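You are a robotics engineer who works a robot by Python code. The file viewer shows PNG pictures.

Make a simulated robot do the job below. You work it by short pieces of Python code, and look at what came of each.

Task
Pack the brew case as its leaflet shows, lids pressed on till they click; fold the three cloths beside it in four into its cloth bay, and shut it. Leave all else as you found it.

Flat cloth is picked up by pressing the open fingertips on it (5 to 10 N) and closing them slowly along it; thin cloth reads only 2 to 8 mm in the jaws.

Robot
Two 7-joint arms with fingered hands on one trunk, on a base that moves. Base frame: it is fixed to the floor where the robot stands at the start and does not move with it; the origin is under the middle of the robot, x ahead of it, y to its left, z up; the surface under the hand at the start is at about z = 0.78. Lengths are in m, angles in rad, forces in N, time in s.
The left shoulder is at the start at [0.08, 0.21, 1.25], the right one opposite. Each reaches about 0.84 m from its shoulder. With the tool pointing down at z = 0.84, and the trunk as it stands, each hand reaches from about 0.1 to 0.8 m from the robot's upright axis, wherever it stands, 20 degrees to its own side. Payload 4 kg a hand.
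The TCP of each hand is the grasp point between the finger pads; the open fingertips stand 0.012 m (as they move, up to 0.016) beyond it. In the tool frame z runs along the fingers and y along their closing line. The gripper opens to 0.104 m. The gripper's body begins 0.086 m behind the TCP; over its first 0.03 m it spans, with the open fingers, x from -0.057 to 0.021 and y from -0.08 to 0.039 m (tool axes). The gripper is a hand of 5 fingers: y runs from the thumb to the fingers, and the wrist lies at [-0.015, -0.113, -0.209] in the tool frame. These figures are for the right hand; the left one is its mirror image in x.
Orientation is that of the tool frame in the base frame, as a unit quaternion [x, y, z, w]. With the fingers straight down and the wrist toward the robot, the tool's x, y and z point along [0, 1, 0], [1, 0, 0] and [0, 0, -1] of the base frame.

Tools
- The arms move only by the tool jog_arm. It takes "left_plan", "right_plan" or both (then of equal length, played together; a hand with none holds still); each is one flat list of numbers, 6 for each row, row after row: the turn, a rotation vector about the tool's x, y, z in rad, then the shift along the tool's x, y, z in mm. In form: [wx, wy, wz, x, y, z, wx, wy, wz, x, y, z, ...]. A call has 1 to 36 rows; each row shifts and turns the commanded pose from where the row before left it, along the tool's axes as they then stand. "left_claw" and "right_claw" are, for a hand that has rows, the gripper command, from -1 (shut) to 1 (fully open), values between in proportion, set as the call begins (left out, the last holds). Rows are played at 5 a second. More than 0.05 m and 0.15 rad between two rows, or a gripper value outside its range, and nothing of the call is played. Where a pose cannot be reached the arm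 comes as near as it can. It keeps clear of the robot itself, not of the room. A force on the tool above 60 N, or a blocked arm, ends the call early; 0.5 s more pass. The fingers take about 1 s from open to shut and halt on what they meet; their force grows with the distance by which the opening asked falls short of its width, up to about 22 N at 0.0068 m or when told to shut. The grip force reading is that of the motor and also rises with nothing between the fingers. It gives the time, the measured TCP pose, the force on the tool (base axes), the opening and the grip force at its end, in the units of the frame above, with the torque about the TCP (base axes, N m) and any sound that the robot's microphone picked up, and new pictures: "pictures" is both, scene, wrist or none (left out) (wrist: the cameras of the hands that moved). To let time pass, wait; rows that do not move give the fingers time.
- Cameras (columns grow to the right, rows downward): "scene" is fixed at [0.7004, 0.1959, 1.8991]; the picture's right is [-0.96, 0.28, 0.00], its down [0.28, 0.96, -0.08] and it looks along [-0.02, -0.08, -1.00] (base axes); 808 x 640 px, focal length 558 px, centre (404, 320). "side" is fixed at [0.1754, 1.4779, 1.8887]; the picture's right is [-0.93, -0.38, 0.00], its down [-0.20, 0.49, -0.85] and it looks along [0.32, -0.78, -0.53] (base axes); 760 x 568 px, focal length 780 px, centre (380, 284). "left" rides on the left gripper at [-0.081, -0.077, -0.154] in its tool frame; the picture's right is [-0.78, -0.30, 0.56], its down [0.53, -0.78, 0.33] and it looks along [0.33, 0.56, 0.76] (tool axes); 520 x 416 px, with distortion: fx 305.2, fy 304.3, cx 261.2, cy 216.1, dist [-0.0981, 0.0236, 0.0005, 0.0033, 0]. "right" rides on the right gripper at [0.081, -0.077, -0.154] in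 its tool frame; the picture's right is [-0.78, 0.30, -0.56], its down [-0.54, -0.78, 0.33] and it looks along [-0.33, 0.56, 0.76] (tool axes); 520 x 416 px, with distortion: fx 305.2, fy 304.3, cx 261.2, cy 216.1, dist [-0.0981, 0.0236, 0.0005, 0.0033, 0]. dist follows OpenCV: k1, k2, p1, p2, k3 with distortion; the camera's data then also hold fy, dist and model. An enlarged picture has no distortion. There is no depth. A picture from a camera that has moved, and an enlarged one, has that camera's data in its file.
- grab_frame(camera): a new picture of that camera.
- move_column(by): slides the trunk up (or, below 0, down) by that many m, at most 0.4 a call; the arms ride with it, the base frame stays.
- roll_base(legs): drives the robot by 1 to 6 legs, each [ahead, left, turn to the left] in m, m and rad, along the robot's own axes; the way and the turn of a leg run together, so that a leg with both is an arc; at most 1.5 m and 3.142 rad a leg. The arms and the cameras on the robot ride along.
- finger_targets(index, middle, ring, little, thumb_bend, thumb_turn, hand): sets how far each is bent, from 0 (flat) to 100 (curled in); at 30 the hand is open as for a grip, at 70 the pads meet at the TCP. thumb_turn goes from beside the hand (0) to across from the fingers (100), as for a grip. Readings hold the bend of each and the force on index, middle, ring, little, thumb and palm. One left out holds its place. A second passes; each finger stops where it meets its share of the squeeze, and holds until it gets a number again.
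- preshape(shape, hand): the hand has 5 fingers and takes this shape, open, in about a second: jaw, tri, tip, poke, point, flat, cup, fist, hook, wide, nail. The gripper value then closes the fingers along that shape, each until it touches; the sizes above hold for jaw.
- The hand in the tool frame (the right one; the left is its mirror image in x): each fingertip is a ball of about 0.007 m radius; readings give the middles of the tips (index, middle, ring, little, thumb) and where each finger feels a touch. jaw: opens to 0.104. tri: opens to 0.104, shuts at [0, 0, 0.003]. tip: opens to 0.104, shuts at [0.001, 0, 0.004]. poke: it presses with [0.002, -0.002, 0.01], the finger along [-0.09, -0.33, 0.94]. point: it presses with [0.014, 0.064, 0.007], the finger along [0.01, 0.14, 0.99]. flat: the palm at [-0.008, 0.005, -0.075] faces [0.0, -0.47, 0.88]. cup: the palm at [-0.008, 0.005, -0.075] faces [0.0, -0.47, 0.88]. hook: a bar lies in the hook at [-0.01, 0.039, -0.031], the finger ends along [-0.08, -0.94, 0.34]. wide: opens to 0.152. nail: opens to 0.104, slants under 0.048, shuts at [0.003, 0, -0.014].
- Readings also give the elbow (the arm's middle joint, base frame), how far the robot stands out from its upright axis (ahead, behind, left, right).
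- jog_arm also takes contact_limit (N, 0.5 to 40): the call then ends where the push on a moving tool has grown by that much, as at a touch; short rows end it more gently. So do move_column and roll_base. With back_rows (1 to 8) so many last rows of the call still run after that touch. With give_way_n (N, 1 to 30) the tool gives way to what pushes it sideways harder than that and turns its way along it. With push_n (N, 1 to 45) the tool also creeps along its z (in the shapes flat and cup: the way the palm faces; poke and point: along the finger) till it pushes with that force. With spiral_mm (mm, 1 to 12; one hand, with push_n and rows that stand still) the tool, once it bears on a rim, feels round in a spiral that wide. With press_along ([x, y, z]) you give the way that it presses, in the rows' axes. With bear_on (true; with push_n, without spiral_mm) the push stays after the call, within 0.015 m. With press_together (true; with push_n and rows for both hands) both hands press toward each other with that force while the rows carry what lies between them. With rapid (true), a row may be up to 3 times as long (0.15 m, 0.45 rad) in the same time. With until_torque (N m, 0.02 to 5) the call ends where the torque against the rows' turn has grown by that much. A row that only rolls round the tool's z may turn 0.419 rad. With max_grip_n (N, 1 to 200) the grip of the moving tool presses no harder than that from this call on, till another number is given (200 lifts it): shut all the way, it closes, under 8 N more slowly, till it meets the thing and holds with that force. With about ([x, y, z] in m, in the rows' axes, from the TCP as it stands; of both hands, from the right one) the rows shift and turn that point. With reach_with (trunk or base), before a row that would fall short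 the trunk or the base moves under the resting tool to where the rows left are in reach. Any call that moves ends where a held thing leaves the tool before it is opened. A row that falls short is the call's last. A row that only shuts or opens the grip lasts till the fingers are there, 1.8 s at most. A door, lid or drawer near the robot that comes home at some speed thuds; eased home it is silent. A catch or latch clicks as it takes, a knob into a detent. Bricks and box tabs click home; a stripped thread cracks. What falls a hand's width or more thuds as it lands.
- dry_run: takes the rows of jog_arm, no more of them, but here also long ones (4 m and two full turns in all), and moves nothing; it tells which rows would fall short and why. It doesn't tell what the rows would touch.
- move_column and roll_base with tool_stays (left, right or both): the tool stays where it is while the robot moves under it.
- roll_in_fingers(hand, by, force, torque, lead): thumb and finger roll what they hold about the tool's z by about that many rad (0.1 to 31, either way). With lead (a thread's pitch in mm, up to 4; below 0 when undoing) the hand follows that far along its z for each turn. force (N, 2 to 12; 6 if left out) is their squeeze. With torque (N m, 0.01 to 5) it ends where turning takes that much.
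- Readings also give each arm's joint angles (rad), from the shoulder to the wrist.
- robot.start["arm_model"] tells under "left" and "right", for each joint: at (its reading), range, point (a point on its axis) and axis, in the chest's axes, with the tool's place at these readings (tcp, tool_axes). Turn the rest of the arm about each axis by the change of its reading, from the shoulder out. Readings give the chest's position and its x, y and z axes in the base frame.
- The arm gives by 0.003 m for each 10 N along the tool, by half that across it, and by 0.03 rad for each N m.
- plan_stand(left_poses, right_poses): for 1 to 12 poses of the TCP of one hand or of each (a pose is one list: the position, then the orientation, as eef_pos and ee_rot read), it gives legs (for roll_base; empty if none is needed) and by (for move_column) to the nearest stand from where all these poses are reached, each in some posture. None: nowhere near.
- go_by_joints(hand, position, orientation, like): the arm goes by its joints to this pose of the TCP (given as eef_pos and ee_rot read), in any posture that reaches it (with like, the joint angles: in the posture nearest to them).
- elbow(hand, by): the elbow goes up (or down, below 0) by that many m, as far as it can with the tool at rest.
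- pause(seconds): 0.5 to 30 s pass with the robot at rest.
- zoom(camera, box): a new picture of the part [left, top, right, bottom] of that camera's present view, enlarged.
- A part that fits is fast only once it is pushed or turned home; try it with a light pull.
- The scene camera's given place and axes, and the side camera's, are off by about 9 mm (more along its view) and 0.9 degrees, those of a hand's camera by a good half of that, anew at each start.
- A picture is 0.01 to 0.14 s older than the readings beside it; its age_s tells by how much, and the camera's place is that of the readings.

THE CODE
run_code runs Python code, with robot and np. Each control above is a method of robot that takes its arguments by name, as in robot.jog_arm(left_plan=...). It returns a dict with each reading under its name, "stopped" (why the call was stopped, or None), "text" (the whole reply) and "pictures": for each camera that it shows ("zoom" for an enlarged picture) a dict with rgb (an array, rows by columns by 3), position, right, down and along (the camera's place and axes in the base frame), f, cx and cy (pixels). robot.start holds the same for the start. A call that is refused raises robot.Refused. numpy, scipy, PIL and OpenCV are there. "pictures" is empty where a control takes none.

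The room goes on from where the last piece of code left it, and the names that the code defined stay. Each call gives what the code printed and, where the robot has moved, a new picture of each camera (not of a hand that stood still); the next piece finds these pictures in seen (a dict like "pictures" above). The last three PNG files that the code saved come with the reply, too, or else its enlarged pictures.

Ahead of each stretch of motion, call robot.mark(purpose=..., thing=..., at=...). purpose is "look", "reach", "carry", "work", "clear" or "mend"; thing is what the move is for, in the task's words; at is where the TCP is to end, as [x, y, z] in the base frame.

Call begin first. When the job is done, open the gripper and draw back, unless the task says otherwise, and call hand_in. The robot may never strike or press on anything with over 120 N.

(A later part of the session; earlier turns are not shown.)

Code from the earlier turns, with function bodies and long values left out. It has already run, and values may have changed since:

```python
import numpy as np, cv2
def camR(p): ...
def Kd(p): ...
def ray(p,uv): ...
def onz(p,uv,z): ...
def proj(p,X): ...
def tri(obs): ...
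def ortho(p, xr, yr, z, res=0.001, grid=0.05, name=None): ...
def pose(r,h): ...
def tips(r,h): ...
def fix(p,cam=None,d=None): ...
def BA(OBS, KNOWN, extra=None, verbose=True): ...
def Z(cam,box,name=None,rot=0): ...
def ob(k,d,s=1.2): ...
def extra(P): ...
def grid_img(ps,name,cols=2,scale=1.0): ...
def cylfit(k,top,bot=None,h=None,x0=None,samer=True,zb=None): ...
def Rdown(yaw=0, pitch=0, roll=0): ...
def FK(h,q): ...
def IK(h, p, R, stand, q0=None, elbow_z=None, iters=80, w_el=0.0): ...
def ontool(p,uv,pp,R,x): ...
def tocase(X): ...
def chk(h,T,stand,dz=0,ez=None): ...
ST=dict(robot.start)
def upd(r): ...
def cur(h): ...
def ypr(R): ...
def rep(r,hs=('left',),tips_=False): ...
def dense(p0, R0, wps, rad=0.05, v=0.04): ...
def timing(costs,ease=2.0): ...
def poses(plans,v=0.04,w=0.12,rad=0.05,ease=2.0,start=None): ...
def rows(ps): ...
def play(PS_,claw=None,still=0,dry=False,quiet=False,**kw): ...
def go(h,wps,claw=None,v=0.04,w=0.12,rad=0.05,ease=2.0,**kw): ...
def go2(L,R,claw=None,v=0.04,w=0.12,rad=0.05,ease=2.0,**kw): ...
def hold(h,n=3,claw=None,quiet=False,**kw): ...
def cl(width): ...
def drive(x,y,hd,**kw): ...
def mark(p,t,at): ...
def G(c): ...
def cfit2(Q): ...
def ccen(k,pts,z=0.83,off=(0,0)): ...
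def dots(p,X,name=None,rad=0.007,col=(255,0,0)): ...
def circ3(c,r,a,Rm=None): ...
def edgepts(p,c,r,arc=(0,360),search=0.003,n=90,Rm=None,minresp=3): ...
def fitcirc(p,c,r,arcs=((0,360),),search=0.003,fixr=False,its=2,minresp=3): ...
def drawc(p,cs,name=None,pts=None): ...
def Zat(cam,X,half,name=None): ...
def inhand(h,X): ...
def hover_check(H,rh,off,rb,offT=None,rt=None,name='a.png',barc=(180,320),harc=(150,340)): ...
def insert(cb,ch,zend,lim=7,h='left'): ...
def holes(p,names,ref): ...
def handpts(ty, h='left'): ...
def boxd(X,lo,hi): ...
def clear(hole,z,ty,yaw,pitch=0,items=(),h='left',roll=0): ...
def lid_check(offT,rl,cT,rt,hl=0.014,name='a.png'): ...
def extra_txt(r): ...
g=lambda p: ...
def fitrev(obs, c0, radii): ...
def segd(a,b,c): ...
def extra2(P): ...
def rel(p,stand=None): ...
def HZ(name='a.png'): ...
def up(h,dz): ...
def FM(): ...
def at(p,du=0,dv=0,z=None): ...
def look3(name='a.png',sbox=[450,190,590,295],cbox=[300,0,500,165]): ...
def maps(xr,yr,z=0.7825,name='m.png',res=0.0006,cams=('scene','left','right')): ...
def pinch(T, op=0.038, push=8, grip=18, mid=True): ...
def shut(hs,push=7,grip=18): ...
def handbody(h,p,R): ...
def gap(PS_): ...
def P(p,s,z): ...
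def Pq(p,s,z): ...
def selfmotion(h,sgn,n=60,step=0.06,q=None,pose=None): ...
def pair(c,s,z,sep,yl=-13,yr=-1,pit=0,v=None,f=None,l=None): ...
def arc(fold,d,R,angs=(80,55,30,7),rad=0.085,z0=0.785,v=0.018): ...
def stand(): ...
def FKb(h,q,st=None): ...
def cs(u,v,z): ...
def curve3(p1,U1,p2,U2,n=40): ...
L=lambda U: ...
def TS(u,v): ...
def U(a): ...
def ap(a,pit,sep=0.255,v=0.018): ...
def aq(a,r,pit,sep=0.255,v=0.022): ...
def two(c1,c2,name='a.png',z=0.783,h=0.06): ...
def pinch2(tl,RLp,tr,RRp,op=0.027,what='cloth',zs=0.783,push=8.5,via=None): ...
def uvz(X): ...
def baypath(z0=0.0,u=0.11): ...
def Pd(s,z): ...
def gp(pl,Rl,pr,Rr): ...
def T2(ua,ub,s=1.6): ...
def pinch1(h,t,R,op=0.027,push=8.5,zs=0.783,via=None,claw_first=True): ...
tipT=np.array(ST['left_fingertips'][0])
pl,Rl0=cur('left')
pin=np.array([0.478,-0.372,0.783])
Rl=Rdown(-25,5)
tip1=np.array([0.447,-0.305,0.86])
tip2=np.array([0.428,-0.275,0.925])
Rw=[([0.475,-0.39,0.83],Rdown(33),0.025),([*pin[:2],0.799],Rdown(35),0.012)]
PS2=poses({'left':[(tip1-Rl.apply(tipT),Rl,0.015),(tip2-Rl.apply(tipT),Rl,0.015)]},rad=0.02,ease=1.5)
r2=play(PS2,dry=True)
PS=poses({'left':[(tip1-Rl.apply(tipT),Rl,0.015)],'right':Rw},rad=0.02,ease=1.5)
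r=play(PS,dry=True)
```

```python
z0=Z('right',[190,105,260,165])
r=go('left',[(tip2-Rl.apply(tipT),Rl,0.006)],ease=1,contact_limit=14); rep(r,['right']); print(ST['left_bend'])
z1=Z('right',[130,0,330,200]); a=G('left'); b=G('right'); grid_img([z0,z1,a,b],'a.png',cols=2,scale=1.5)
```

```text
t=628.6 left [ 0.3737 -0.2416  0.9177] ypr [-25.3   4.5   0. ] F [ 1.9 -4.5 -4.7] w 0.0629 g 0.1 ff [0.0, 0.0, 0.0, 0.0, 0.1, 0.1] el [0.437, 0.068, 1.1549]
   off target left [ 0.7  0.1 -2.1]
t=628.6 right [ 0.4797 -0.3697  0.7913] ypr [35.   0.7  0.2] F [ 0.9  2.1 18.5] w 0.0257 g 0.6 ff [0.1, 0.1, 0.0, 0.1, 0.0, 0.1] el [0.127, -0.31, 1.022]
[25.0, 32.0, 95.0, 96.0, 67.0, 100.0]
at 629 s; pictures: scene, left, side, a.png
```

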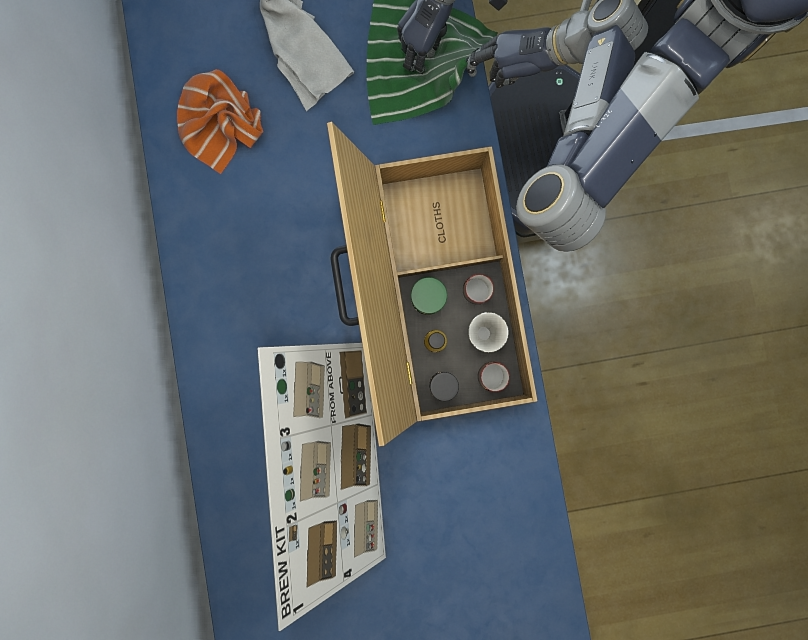

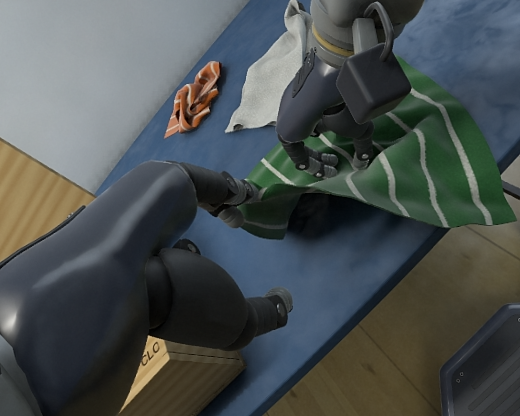

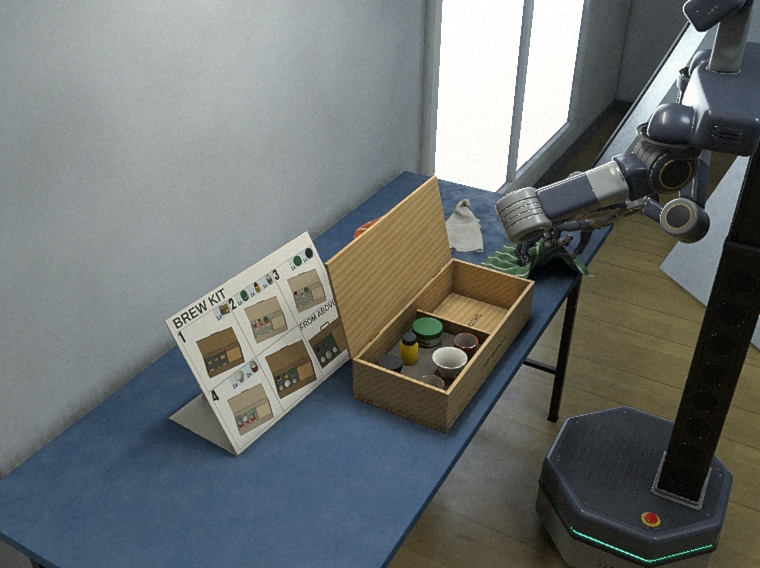

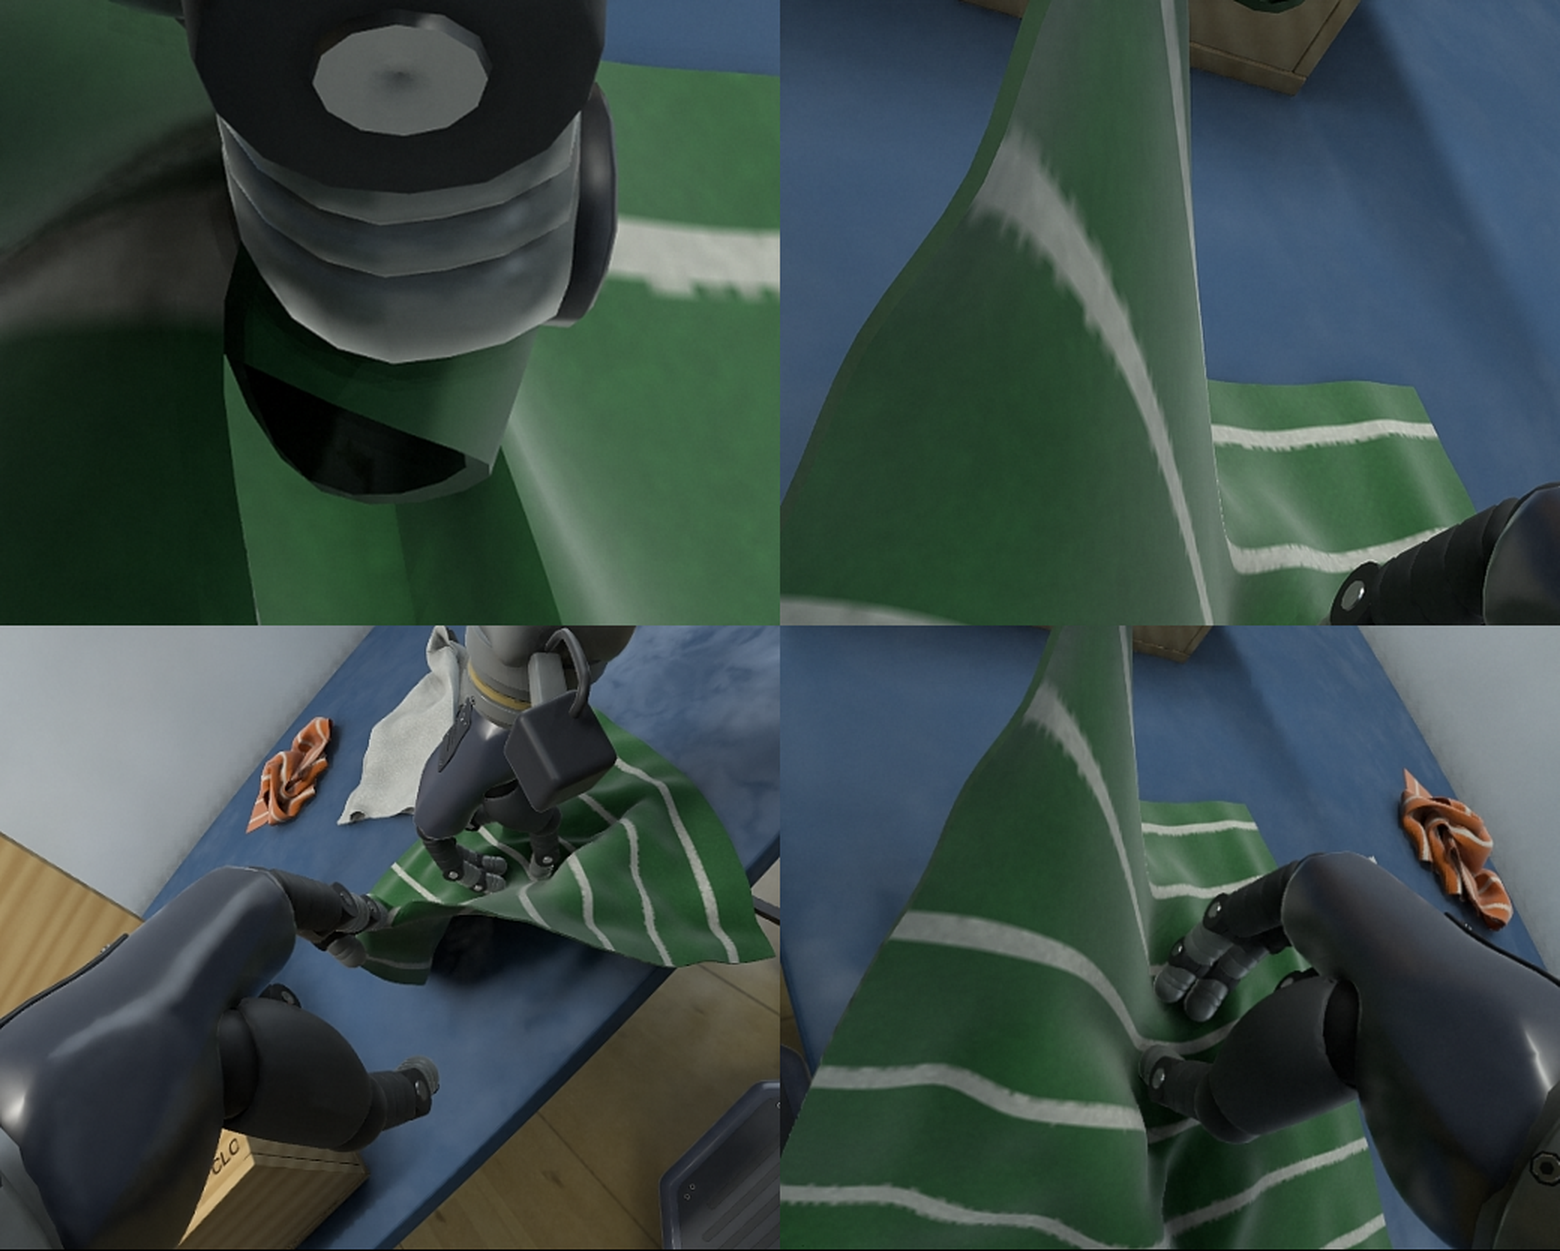

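```python
d=np.array([-0.29,0.55,0.78])
r=go('left',[(cur('left')[0]+d*0.022,Rl,0.003)],ease=1,contact_limit=10); rep(r,['right']); print(ST['left_bend'], r['stopped'])
z1=Z('left',[190,140,330,270]); a=G('left'); b=G('right'); c=Z('scene',[440,25,520,100]); grid_img([z1,c,a,b],'a.png',cols=2,scale=1.1)
```

```text
STOPPED: stopped in row 9 (left hand): the force on the tool changed by as much as was asked; the commanded pose now lies on the row's line, as far along as the tool got
t=631.6 left [ 0.3678 -0.2323  0.9262] ypr [-25.5   3.1  -0. ] F [ 1.8 -3.2 -7.8] w 0.064 g 0.1 ff [0.0, 0.0, 0.1, 0.0, 0.0, 0.0] el [0.434, 0.077, 1.164]
   off target left [ 0.5 -2.8 -8.7]
STOPPED: stopped in row 9 (left hand): the force on the tool changed by as much as was asked; the commanded pose now lies on the row's line, as far along as the tool got
t=631.6 right [ 0.4785 -0.3668  0.7911] ypr [35.1  0.9  0.6] F [-3.3  5.  17.3] w 0.0253 g 0.8 ff [0.0, 0.1, 0.1, 0.0, 0.1, 0.0] el [0.127, -0.31, 1.023]
[25.0, 32.0, 95.0, 96.0, 67.0, 100.0] stopped in row 9 (left hand): the force on the tool changed by as much as was asked; the commanded pose now lies on the row's line, as far along as the tool got
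at 632 s; pictures: scene, left, side, a.png
```

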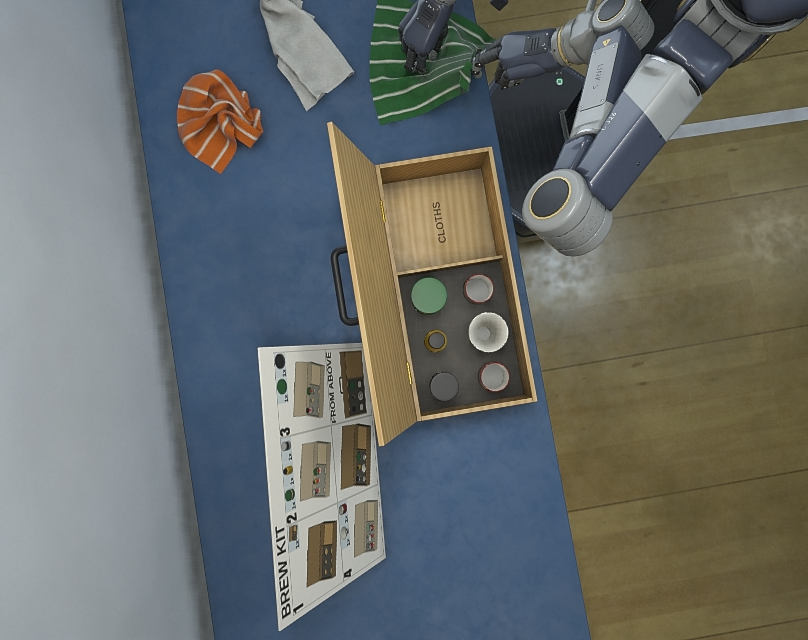

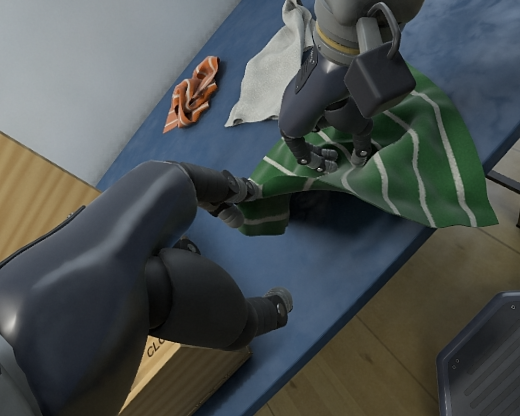

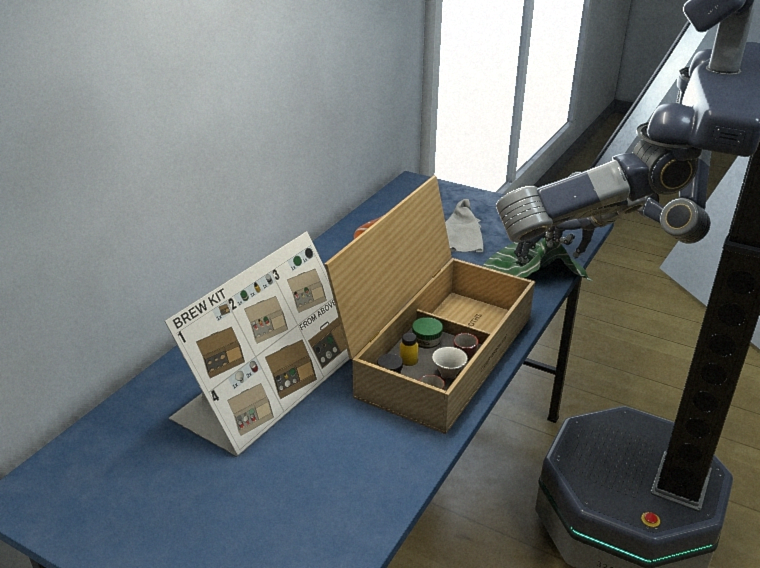

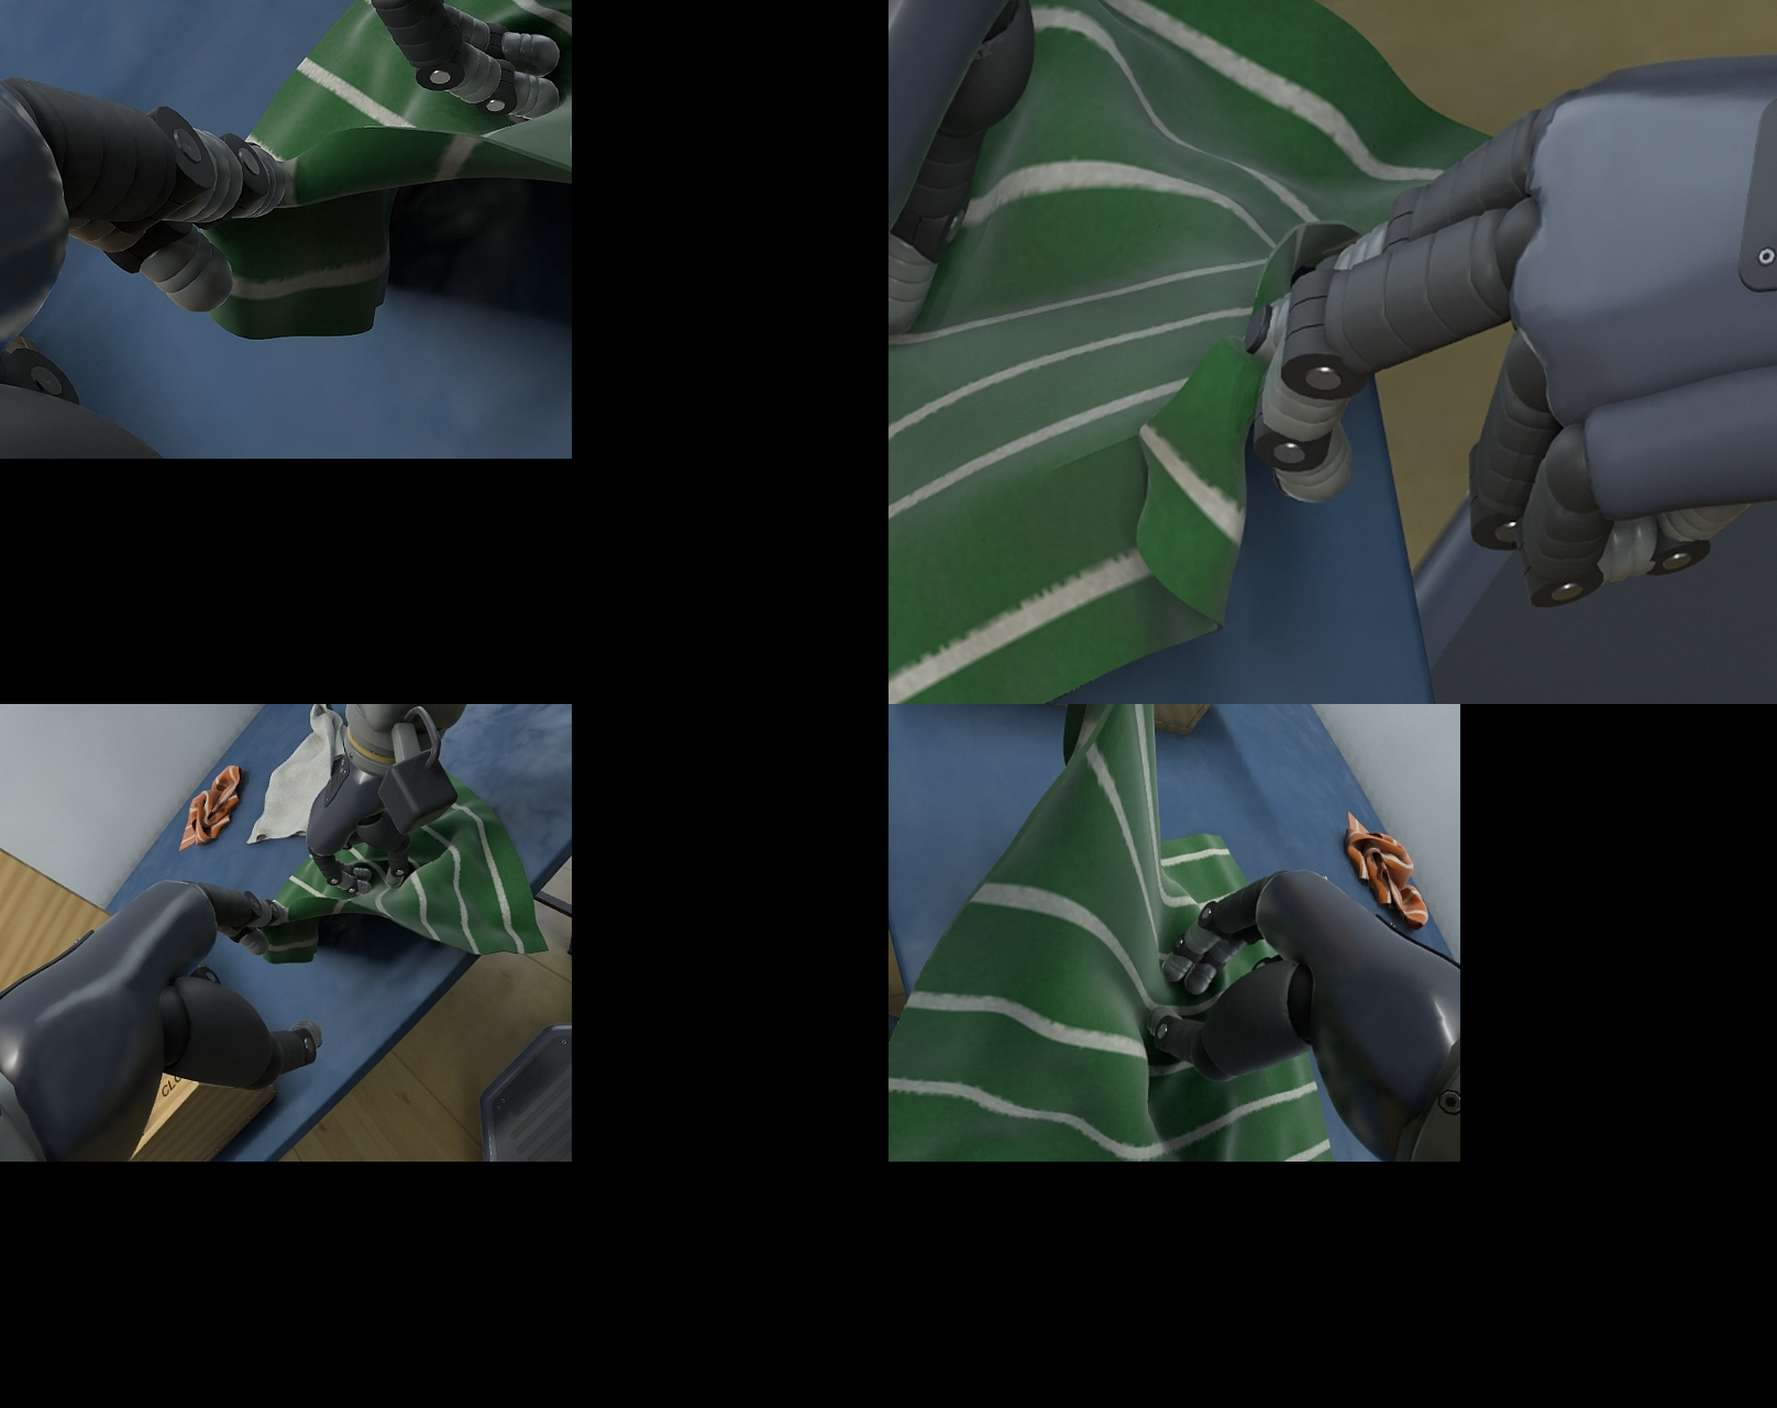

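```python
r=robot.finger_targets(index=0,hand='left'); upd(r); rep(r,['left','right']); print(ST['left_bend'],ST['left_fingertips'][0])
tipT=np.array(ST['left_fingertips'][0]); pl,Rl0=cur('left'); tip=pl+Rl0.apply(tipT); print(tip, np.linalg.norm(tip-pin))
for y_,p_ in [(-60,10),(-60,20),(-75,15),(-45,10)]:
    R_=Rdown(y_,p_); PS=poses({'left':[(tip-R_.apply(tipT),R_,0.01)]},w=0.08,ease=1); print(y_,p_,np.round(tip-R_.apply(tipT),3)); r=play(PS,dry=True)
z1=Z('left',[160,110,330,270]); c=Z('scene',[430,15,520,100]); grid_img([z1,c],'a.png',cols=2,scale=1.1)
```

```text
* left_mean force [0.6, -1.76, -7.62]
  * right_mean force [-3.64, 5.34, 17.52]
t=633.4 left [ 0.3675 -0.2321  0.9259] ypr [-25.5   3.    0. ] F [ 0.7 -1.8 -7.9] w 0.0752 g 0.0 ff [0.0, 0.0, 0.1, 0.1, 0.0, 0.0] el [0.434, 0.077, 1.164]
t=633.4 right [ 0.4785 -0.3668  0.7911] ypr [35.2  0.9  0.6] F [-3.5  5.4 17.7] w 0.0253 g 0.6 ff [0.1, 0.0, 0.0, 0.0, 0.1, 0.0] el [0.127, -0.31, 1.023]
[17.0, 32.0, 95.0, 96.0, 67.0, 100.0] [-0.0122, 0.0765, -0.0063]
[ 0.4309 -0.2759  0.9362] 0.1868759643894746
-60 10 [ 0.404 -0.205  0.917]
dry 9 rows: every row is in reach
-60 20 [ 0.407 -0.209  0.904]
dry 10 rows: left hand would fall short: row 4, 5, 6 (row 4: joint 3 at its end (1 is at the shoulder); short by 0.004 m and 0.052 rad; another posture of the arm reaches the last pose; with reach_with the robot looks for a place from which the rows are in reach)
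-75 15 [ 0.424 -0.203  0.91 ]
dry 13 rows: every row is in reach
-45 10 [ 0.387 -0.215  0.917]
dry 6 rows: every row is in reach
at 633 s; pictures: scene, left, side, a.png
```

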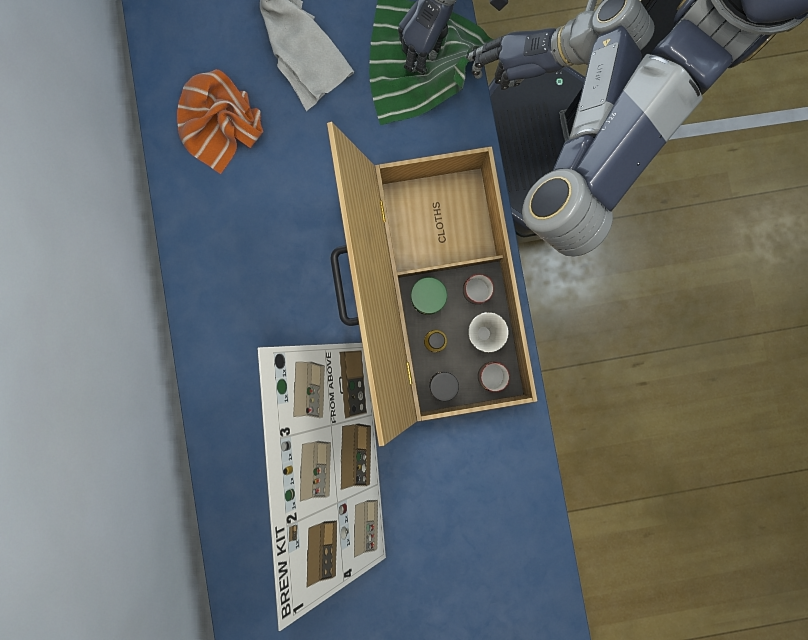

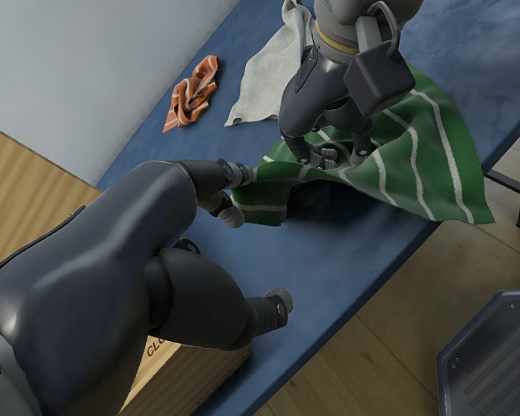

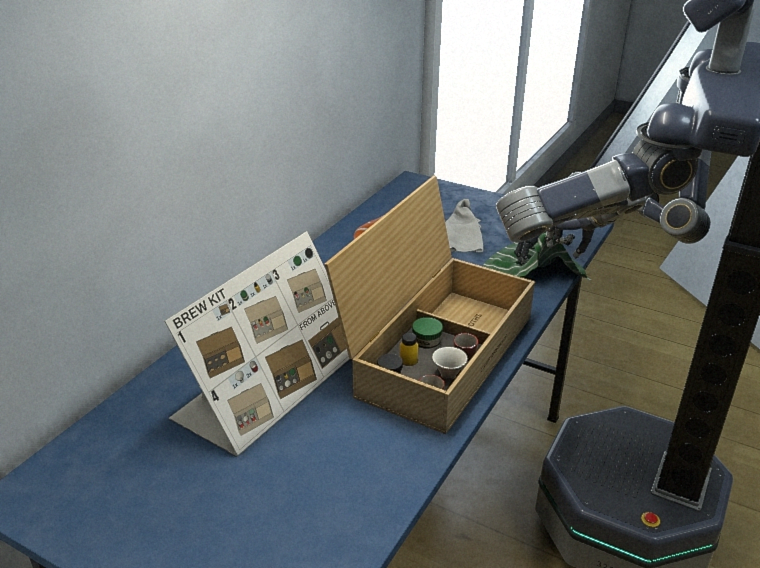

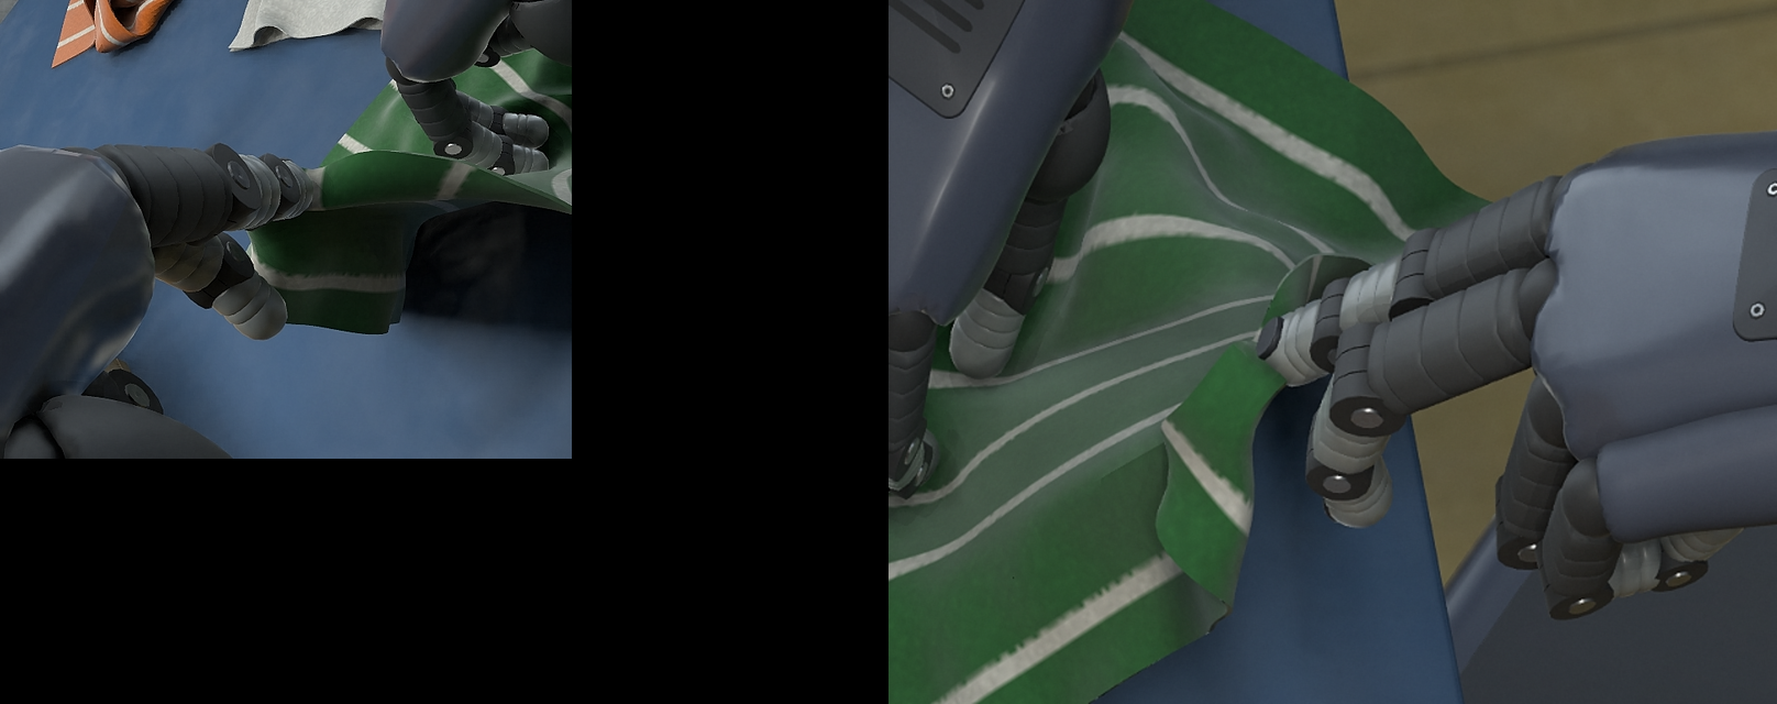

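```python
mark('mend','green cloth (hem snagged on a fingertip)',[0.425,-0.255,0.905])
# slacken toward the pin while turning the hand; then curl the index
u=(tip-pin)/np.linalg.norm(tip-pin)
R_=Rdown(-55,-20); tip50=np.array([-0.007,0.033,0.005])
tgt=pin+np.array([-0.33,0.6,0.73])*0.150
PS=poses({'left':[(tgt-R_.apply(tip50)+R_.apply([0,0.0,0]),R_,0.01)],'right':[cur('right')]},w=0.1,ease=1); gap(PS); r=play(PS,dry=True)
print(np.round(PS['left'][-1][0],3), [round(float(np.linalg.norm(p_+Q_.apply([-0.012,0.085,-0.015])-pin)),3) for p_,Q_ in PS['left']])
```

```text
hand gap 0.056, tcp distance 0.174..0.221
dry 8 rows: every row is in reach
[ 0.417 -0.254  0.908] [0.191, 0.185, 0.174, 0.163, 0.153, 0.143, 0.133, 0.124, 0.12]
at 633 s; pictures: scene, side
```

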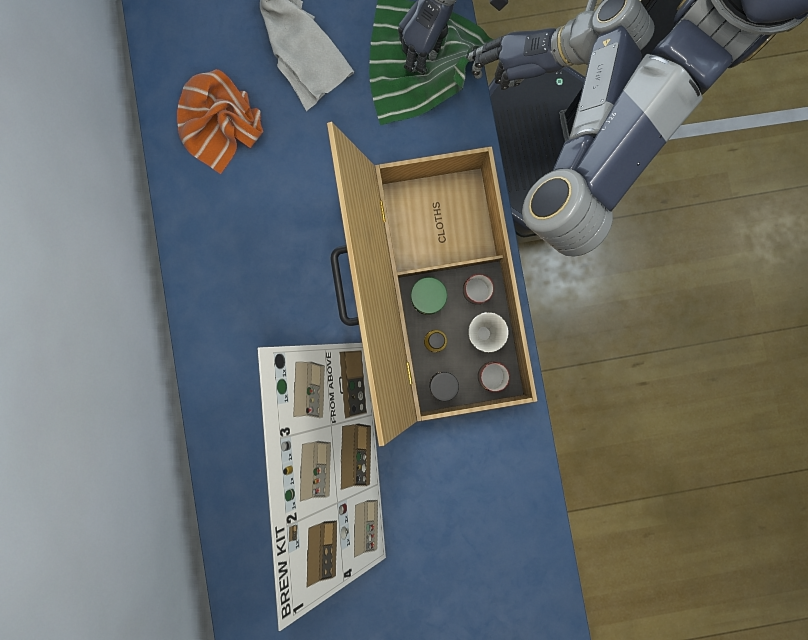

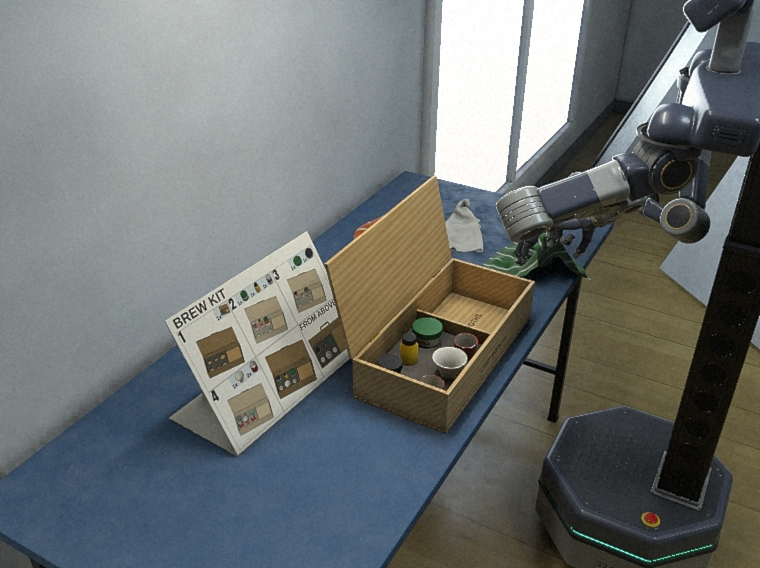

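```python
Lp=PS['left']
play({'left':Lp[:5]},quiet=True)
r=go('left',[(Lp[-1][0],Lp[-1][1],0.01)],w=0.1,ease=1,claw=cl(0.05)); rep(r,['right']); print(ST['left_bend'],ST['left_fingertips'][0])
hold('right',4,push_n=28,bear_on=True)
z1=Z('left',[190,140,380,310]); b=G('right'); grid_img([z1,b],'a.png',cols=2,scale=1.5)
```

```text
t=637.4 left [ 0.4177 -0.2542  0.9085] ypr [-54.9 -20.1   0.1] F [-2.3  1.4 -1.1] w 0.0504 g 0.0 ff [0.0, 0.0, 0.0, 0.0, 0.0, 0.1] el [0.469, 0.035, 1.293]
t=637.4 right [ 0.4787 -0.3678  0.7912] ypr [35.1  0.8  0.4] F [-2.5  4.2 17.6] w 0.0253 g 0.3 ff [0.0, 0.1, 0.1, 0.0, 0.0, 0.0] el [0.127, -0.31, 1.022]
[50.0, 51.0, 95.0, 96.0, 50.0, 100.0] [-0.0091, 0.0326, 0.004]
  * left_mean force [-1.89, 1.53, -1.14]
  * right_mean force [-3.24, 4.69, 25.25]
t=638.4 right [ 0.4788 -0.3677  0.791 ] ypr [35.1  1.   0.4] F [-3.2  4.5 28.9] w 0.0257 g 0.4 ff [0.0, 0.1, 0.1, 0.0, 1.4, 0.0] el [0.127, -0.311, 1.021]
at 638 s; pictures: scene, left, side, a.png
```

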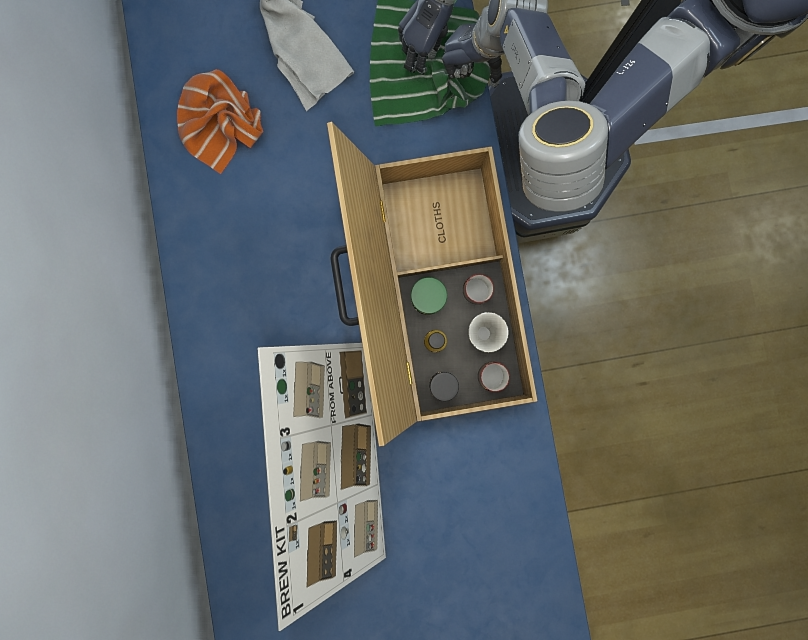

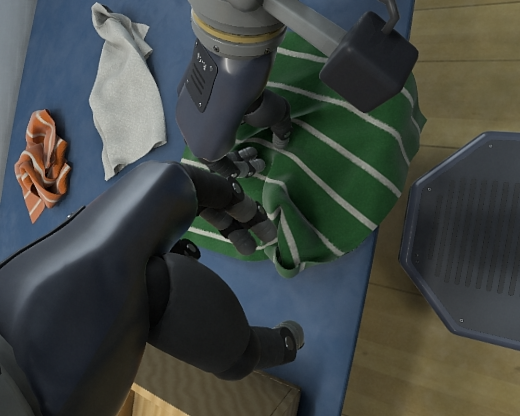

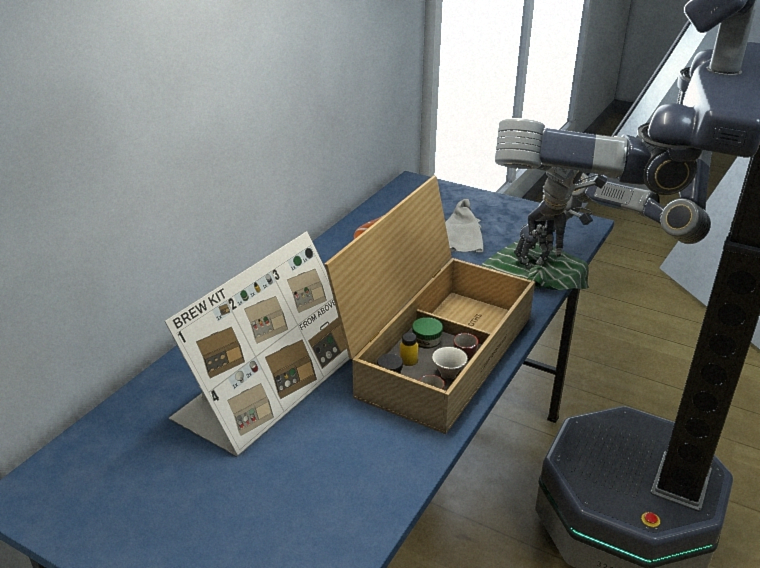

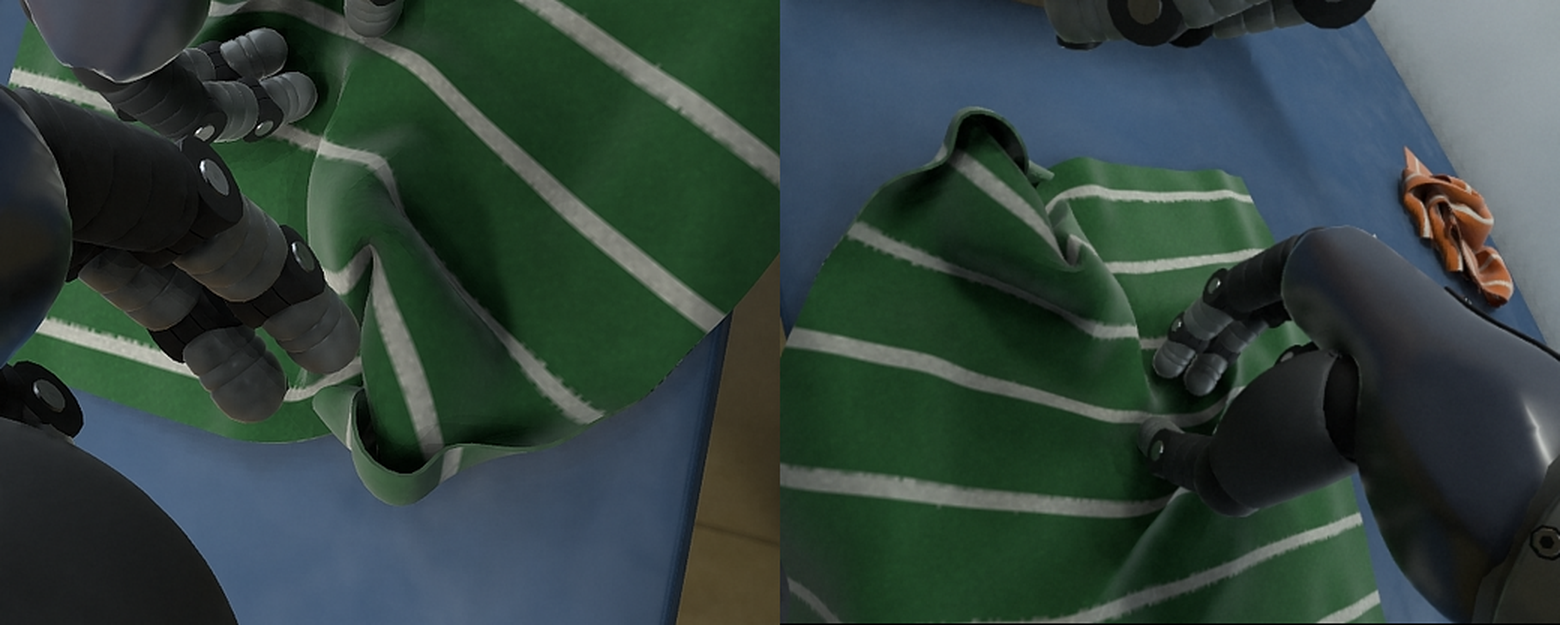

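```python
mark('reach','green cloth (midline)',[0.47,-0.385,0.85])
Lw=[([0.48,-0.272,0.87],Rdown(-18),0.02)]
Rw=[([0.478,-0.372,0.83],Rdown(35),0.015),([0.455,-0.492,0.86],Rdown(0),0.03)]
PS=poses({'left':[(cur('left')[0],cur('left')[1])]+[([0.425,-0.255,0.91],Rdown(-52,-18),0.003)]+Lw,'right':Rw},rad=0.015,ease=1.5); gap(PS); r=play(PS,dry=True)
print([round(float(gp(a_[0],a_[1],b_[0],b_[1])),3) for a_,b_ in zip(PS['left'],PS['right'])])
```

```text
hand gap 0.030, tcp distance 0.154..0.222
dry 11 rows: every row is in reach
[0.057, 0.056, 0.052, 0.048, 0.049, 0.06, 0.051, 0.043, 0.036, 0.032, 0.03, 0.03]
at 638 s; pictures: scene, side
```

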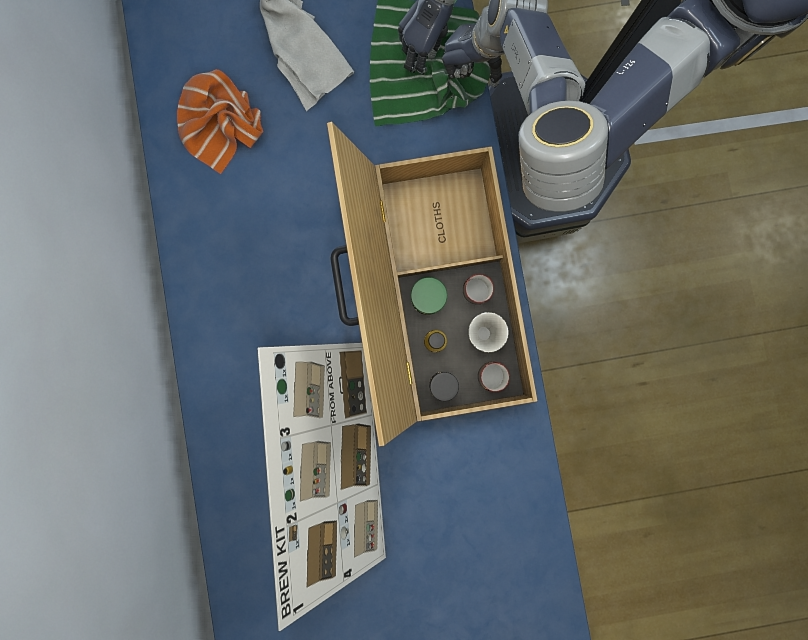

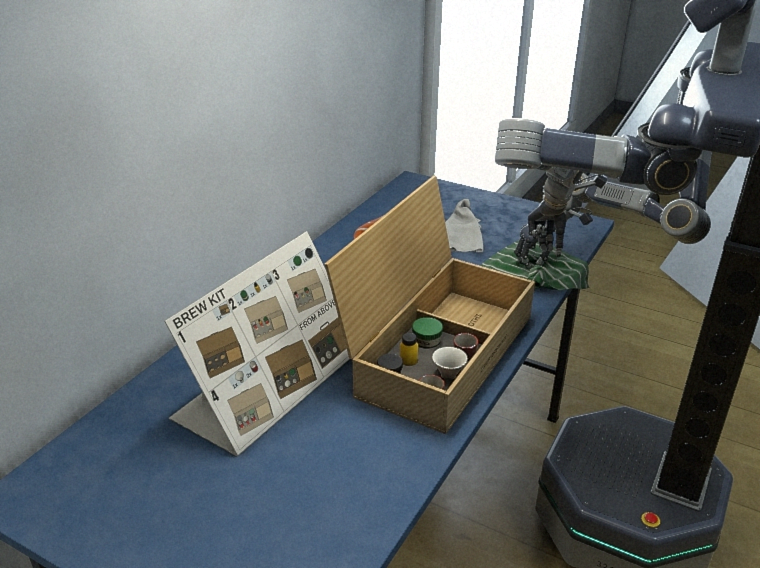

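```python
r=go('right',[([0.478,-0.372,0.835],Rdown(35),0.015)],ease=1,claw=cl(0.03))
maps((0.31,0.66),(-0.60,-0.21),res=0.00065)
```

```text
t=639.8 right [ 0.4783 -0.3757  0.8225] ypr [34.6 -0.9 -0.5] F [-0.5  0.7 -1.9] w 0.0295 g 0.0 ff [0.0, 0.1, 0.0, 0.0, 0.0, 0.1] el [0.13, -0.304, 1.026]
   off target right [  0.3  -3.7 -12.5]
at 640 s; pictures: scene, right, side, m.png
```

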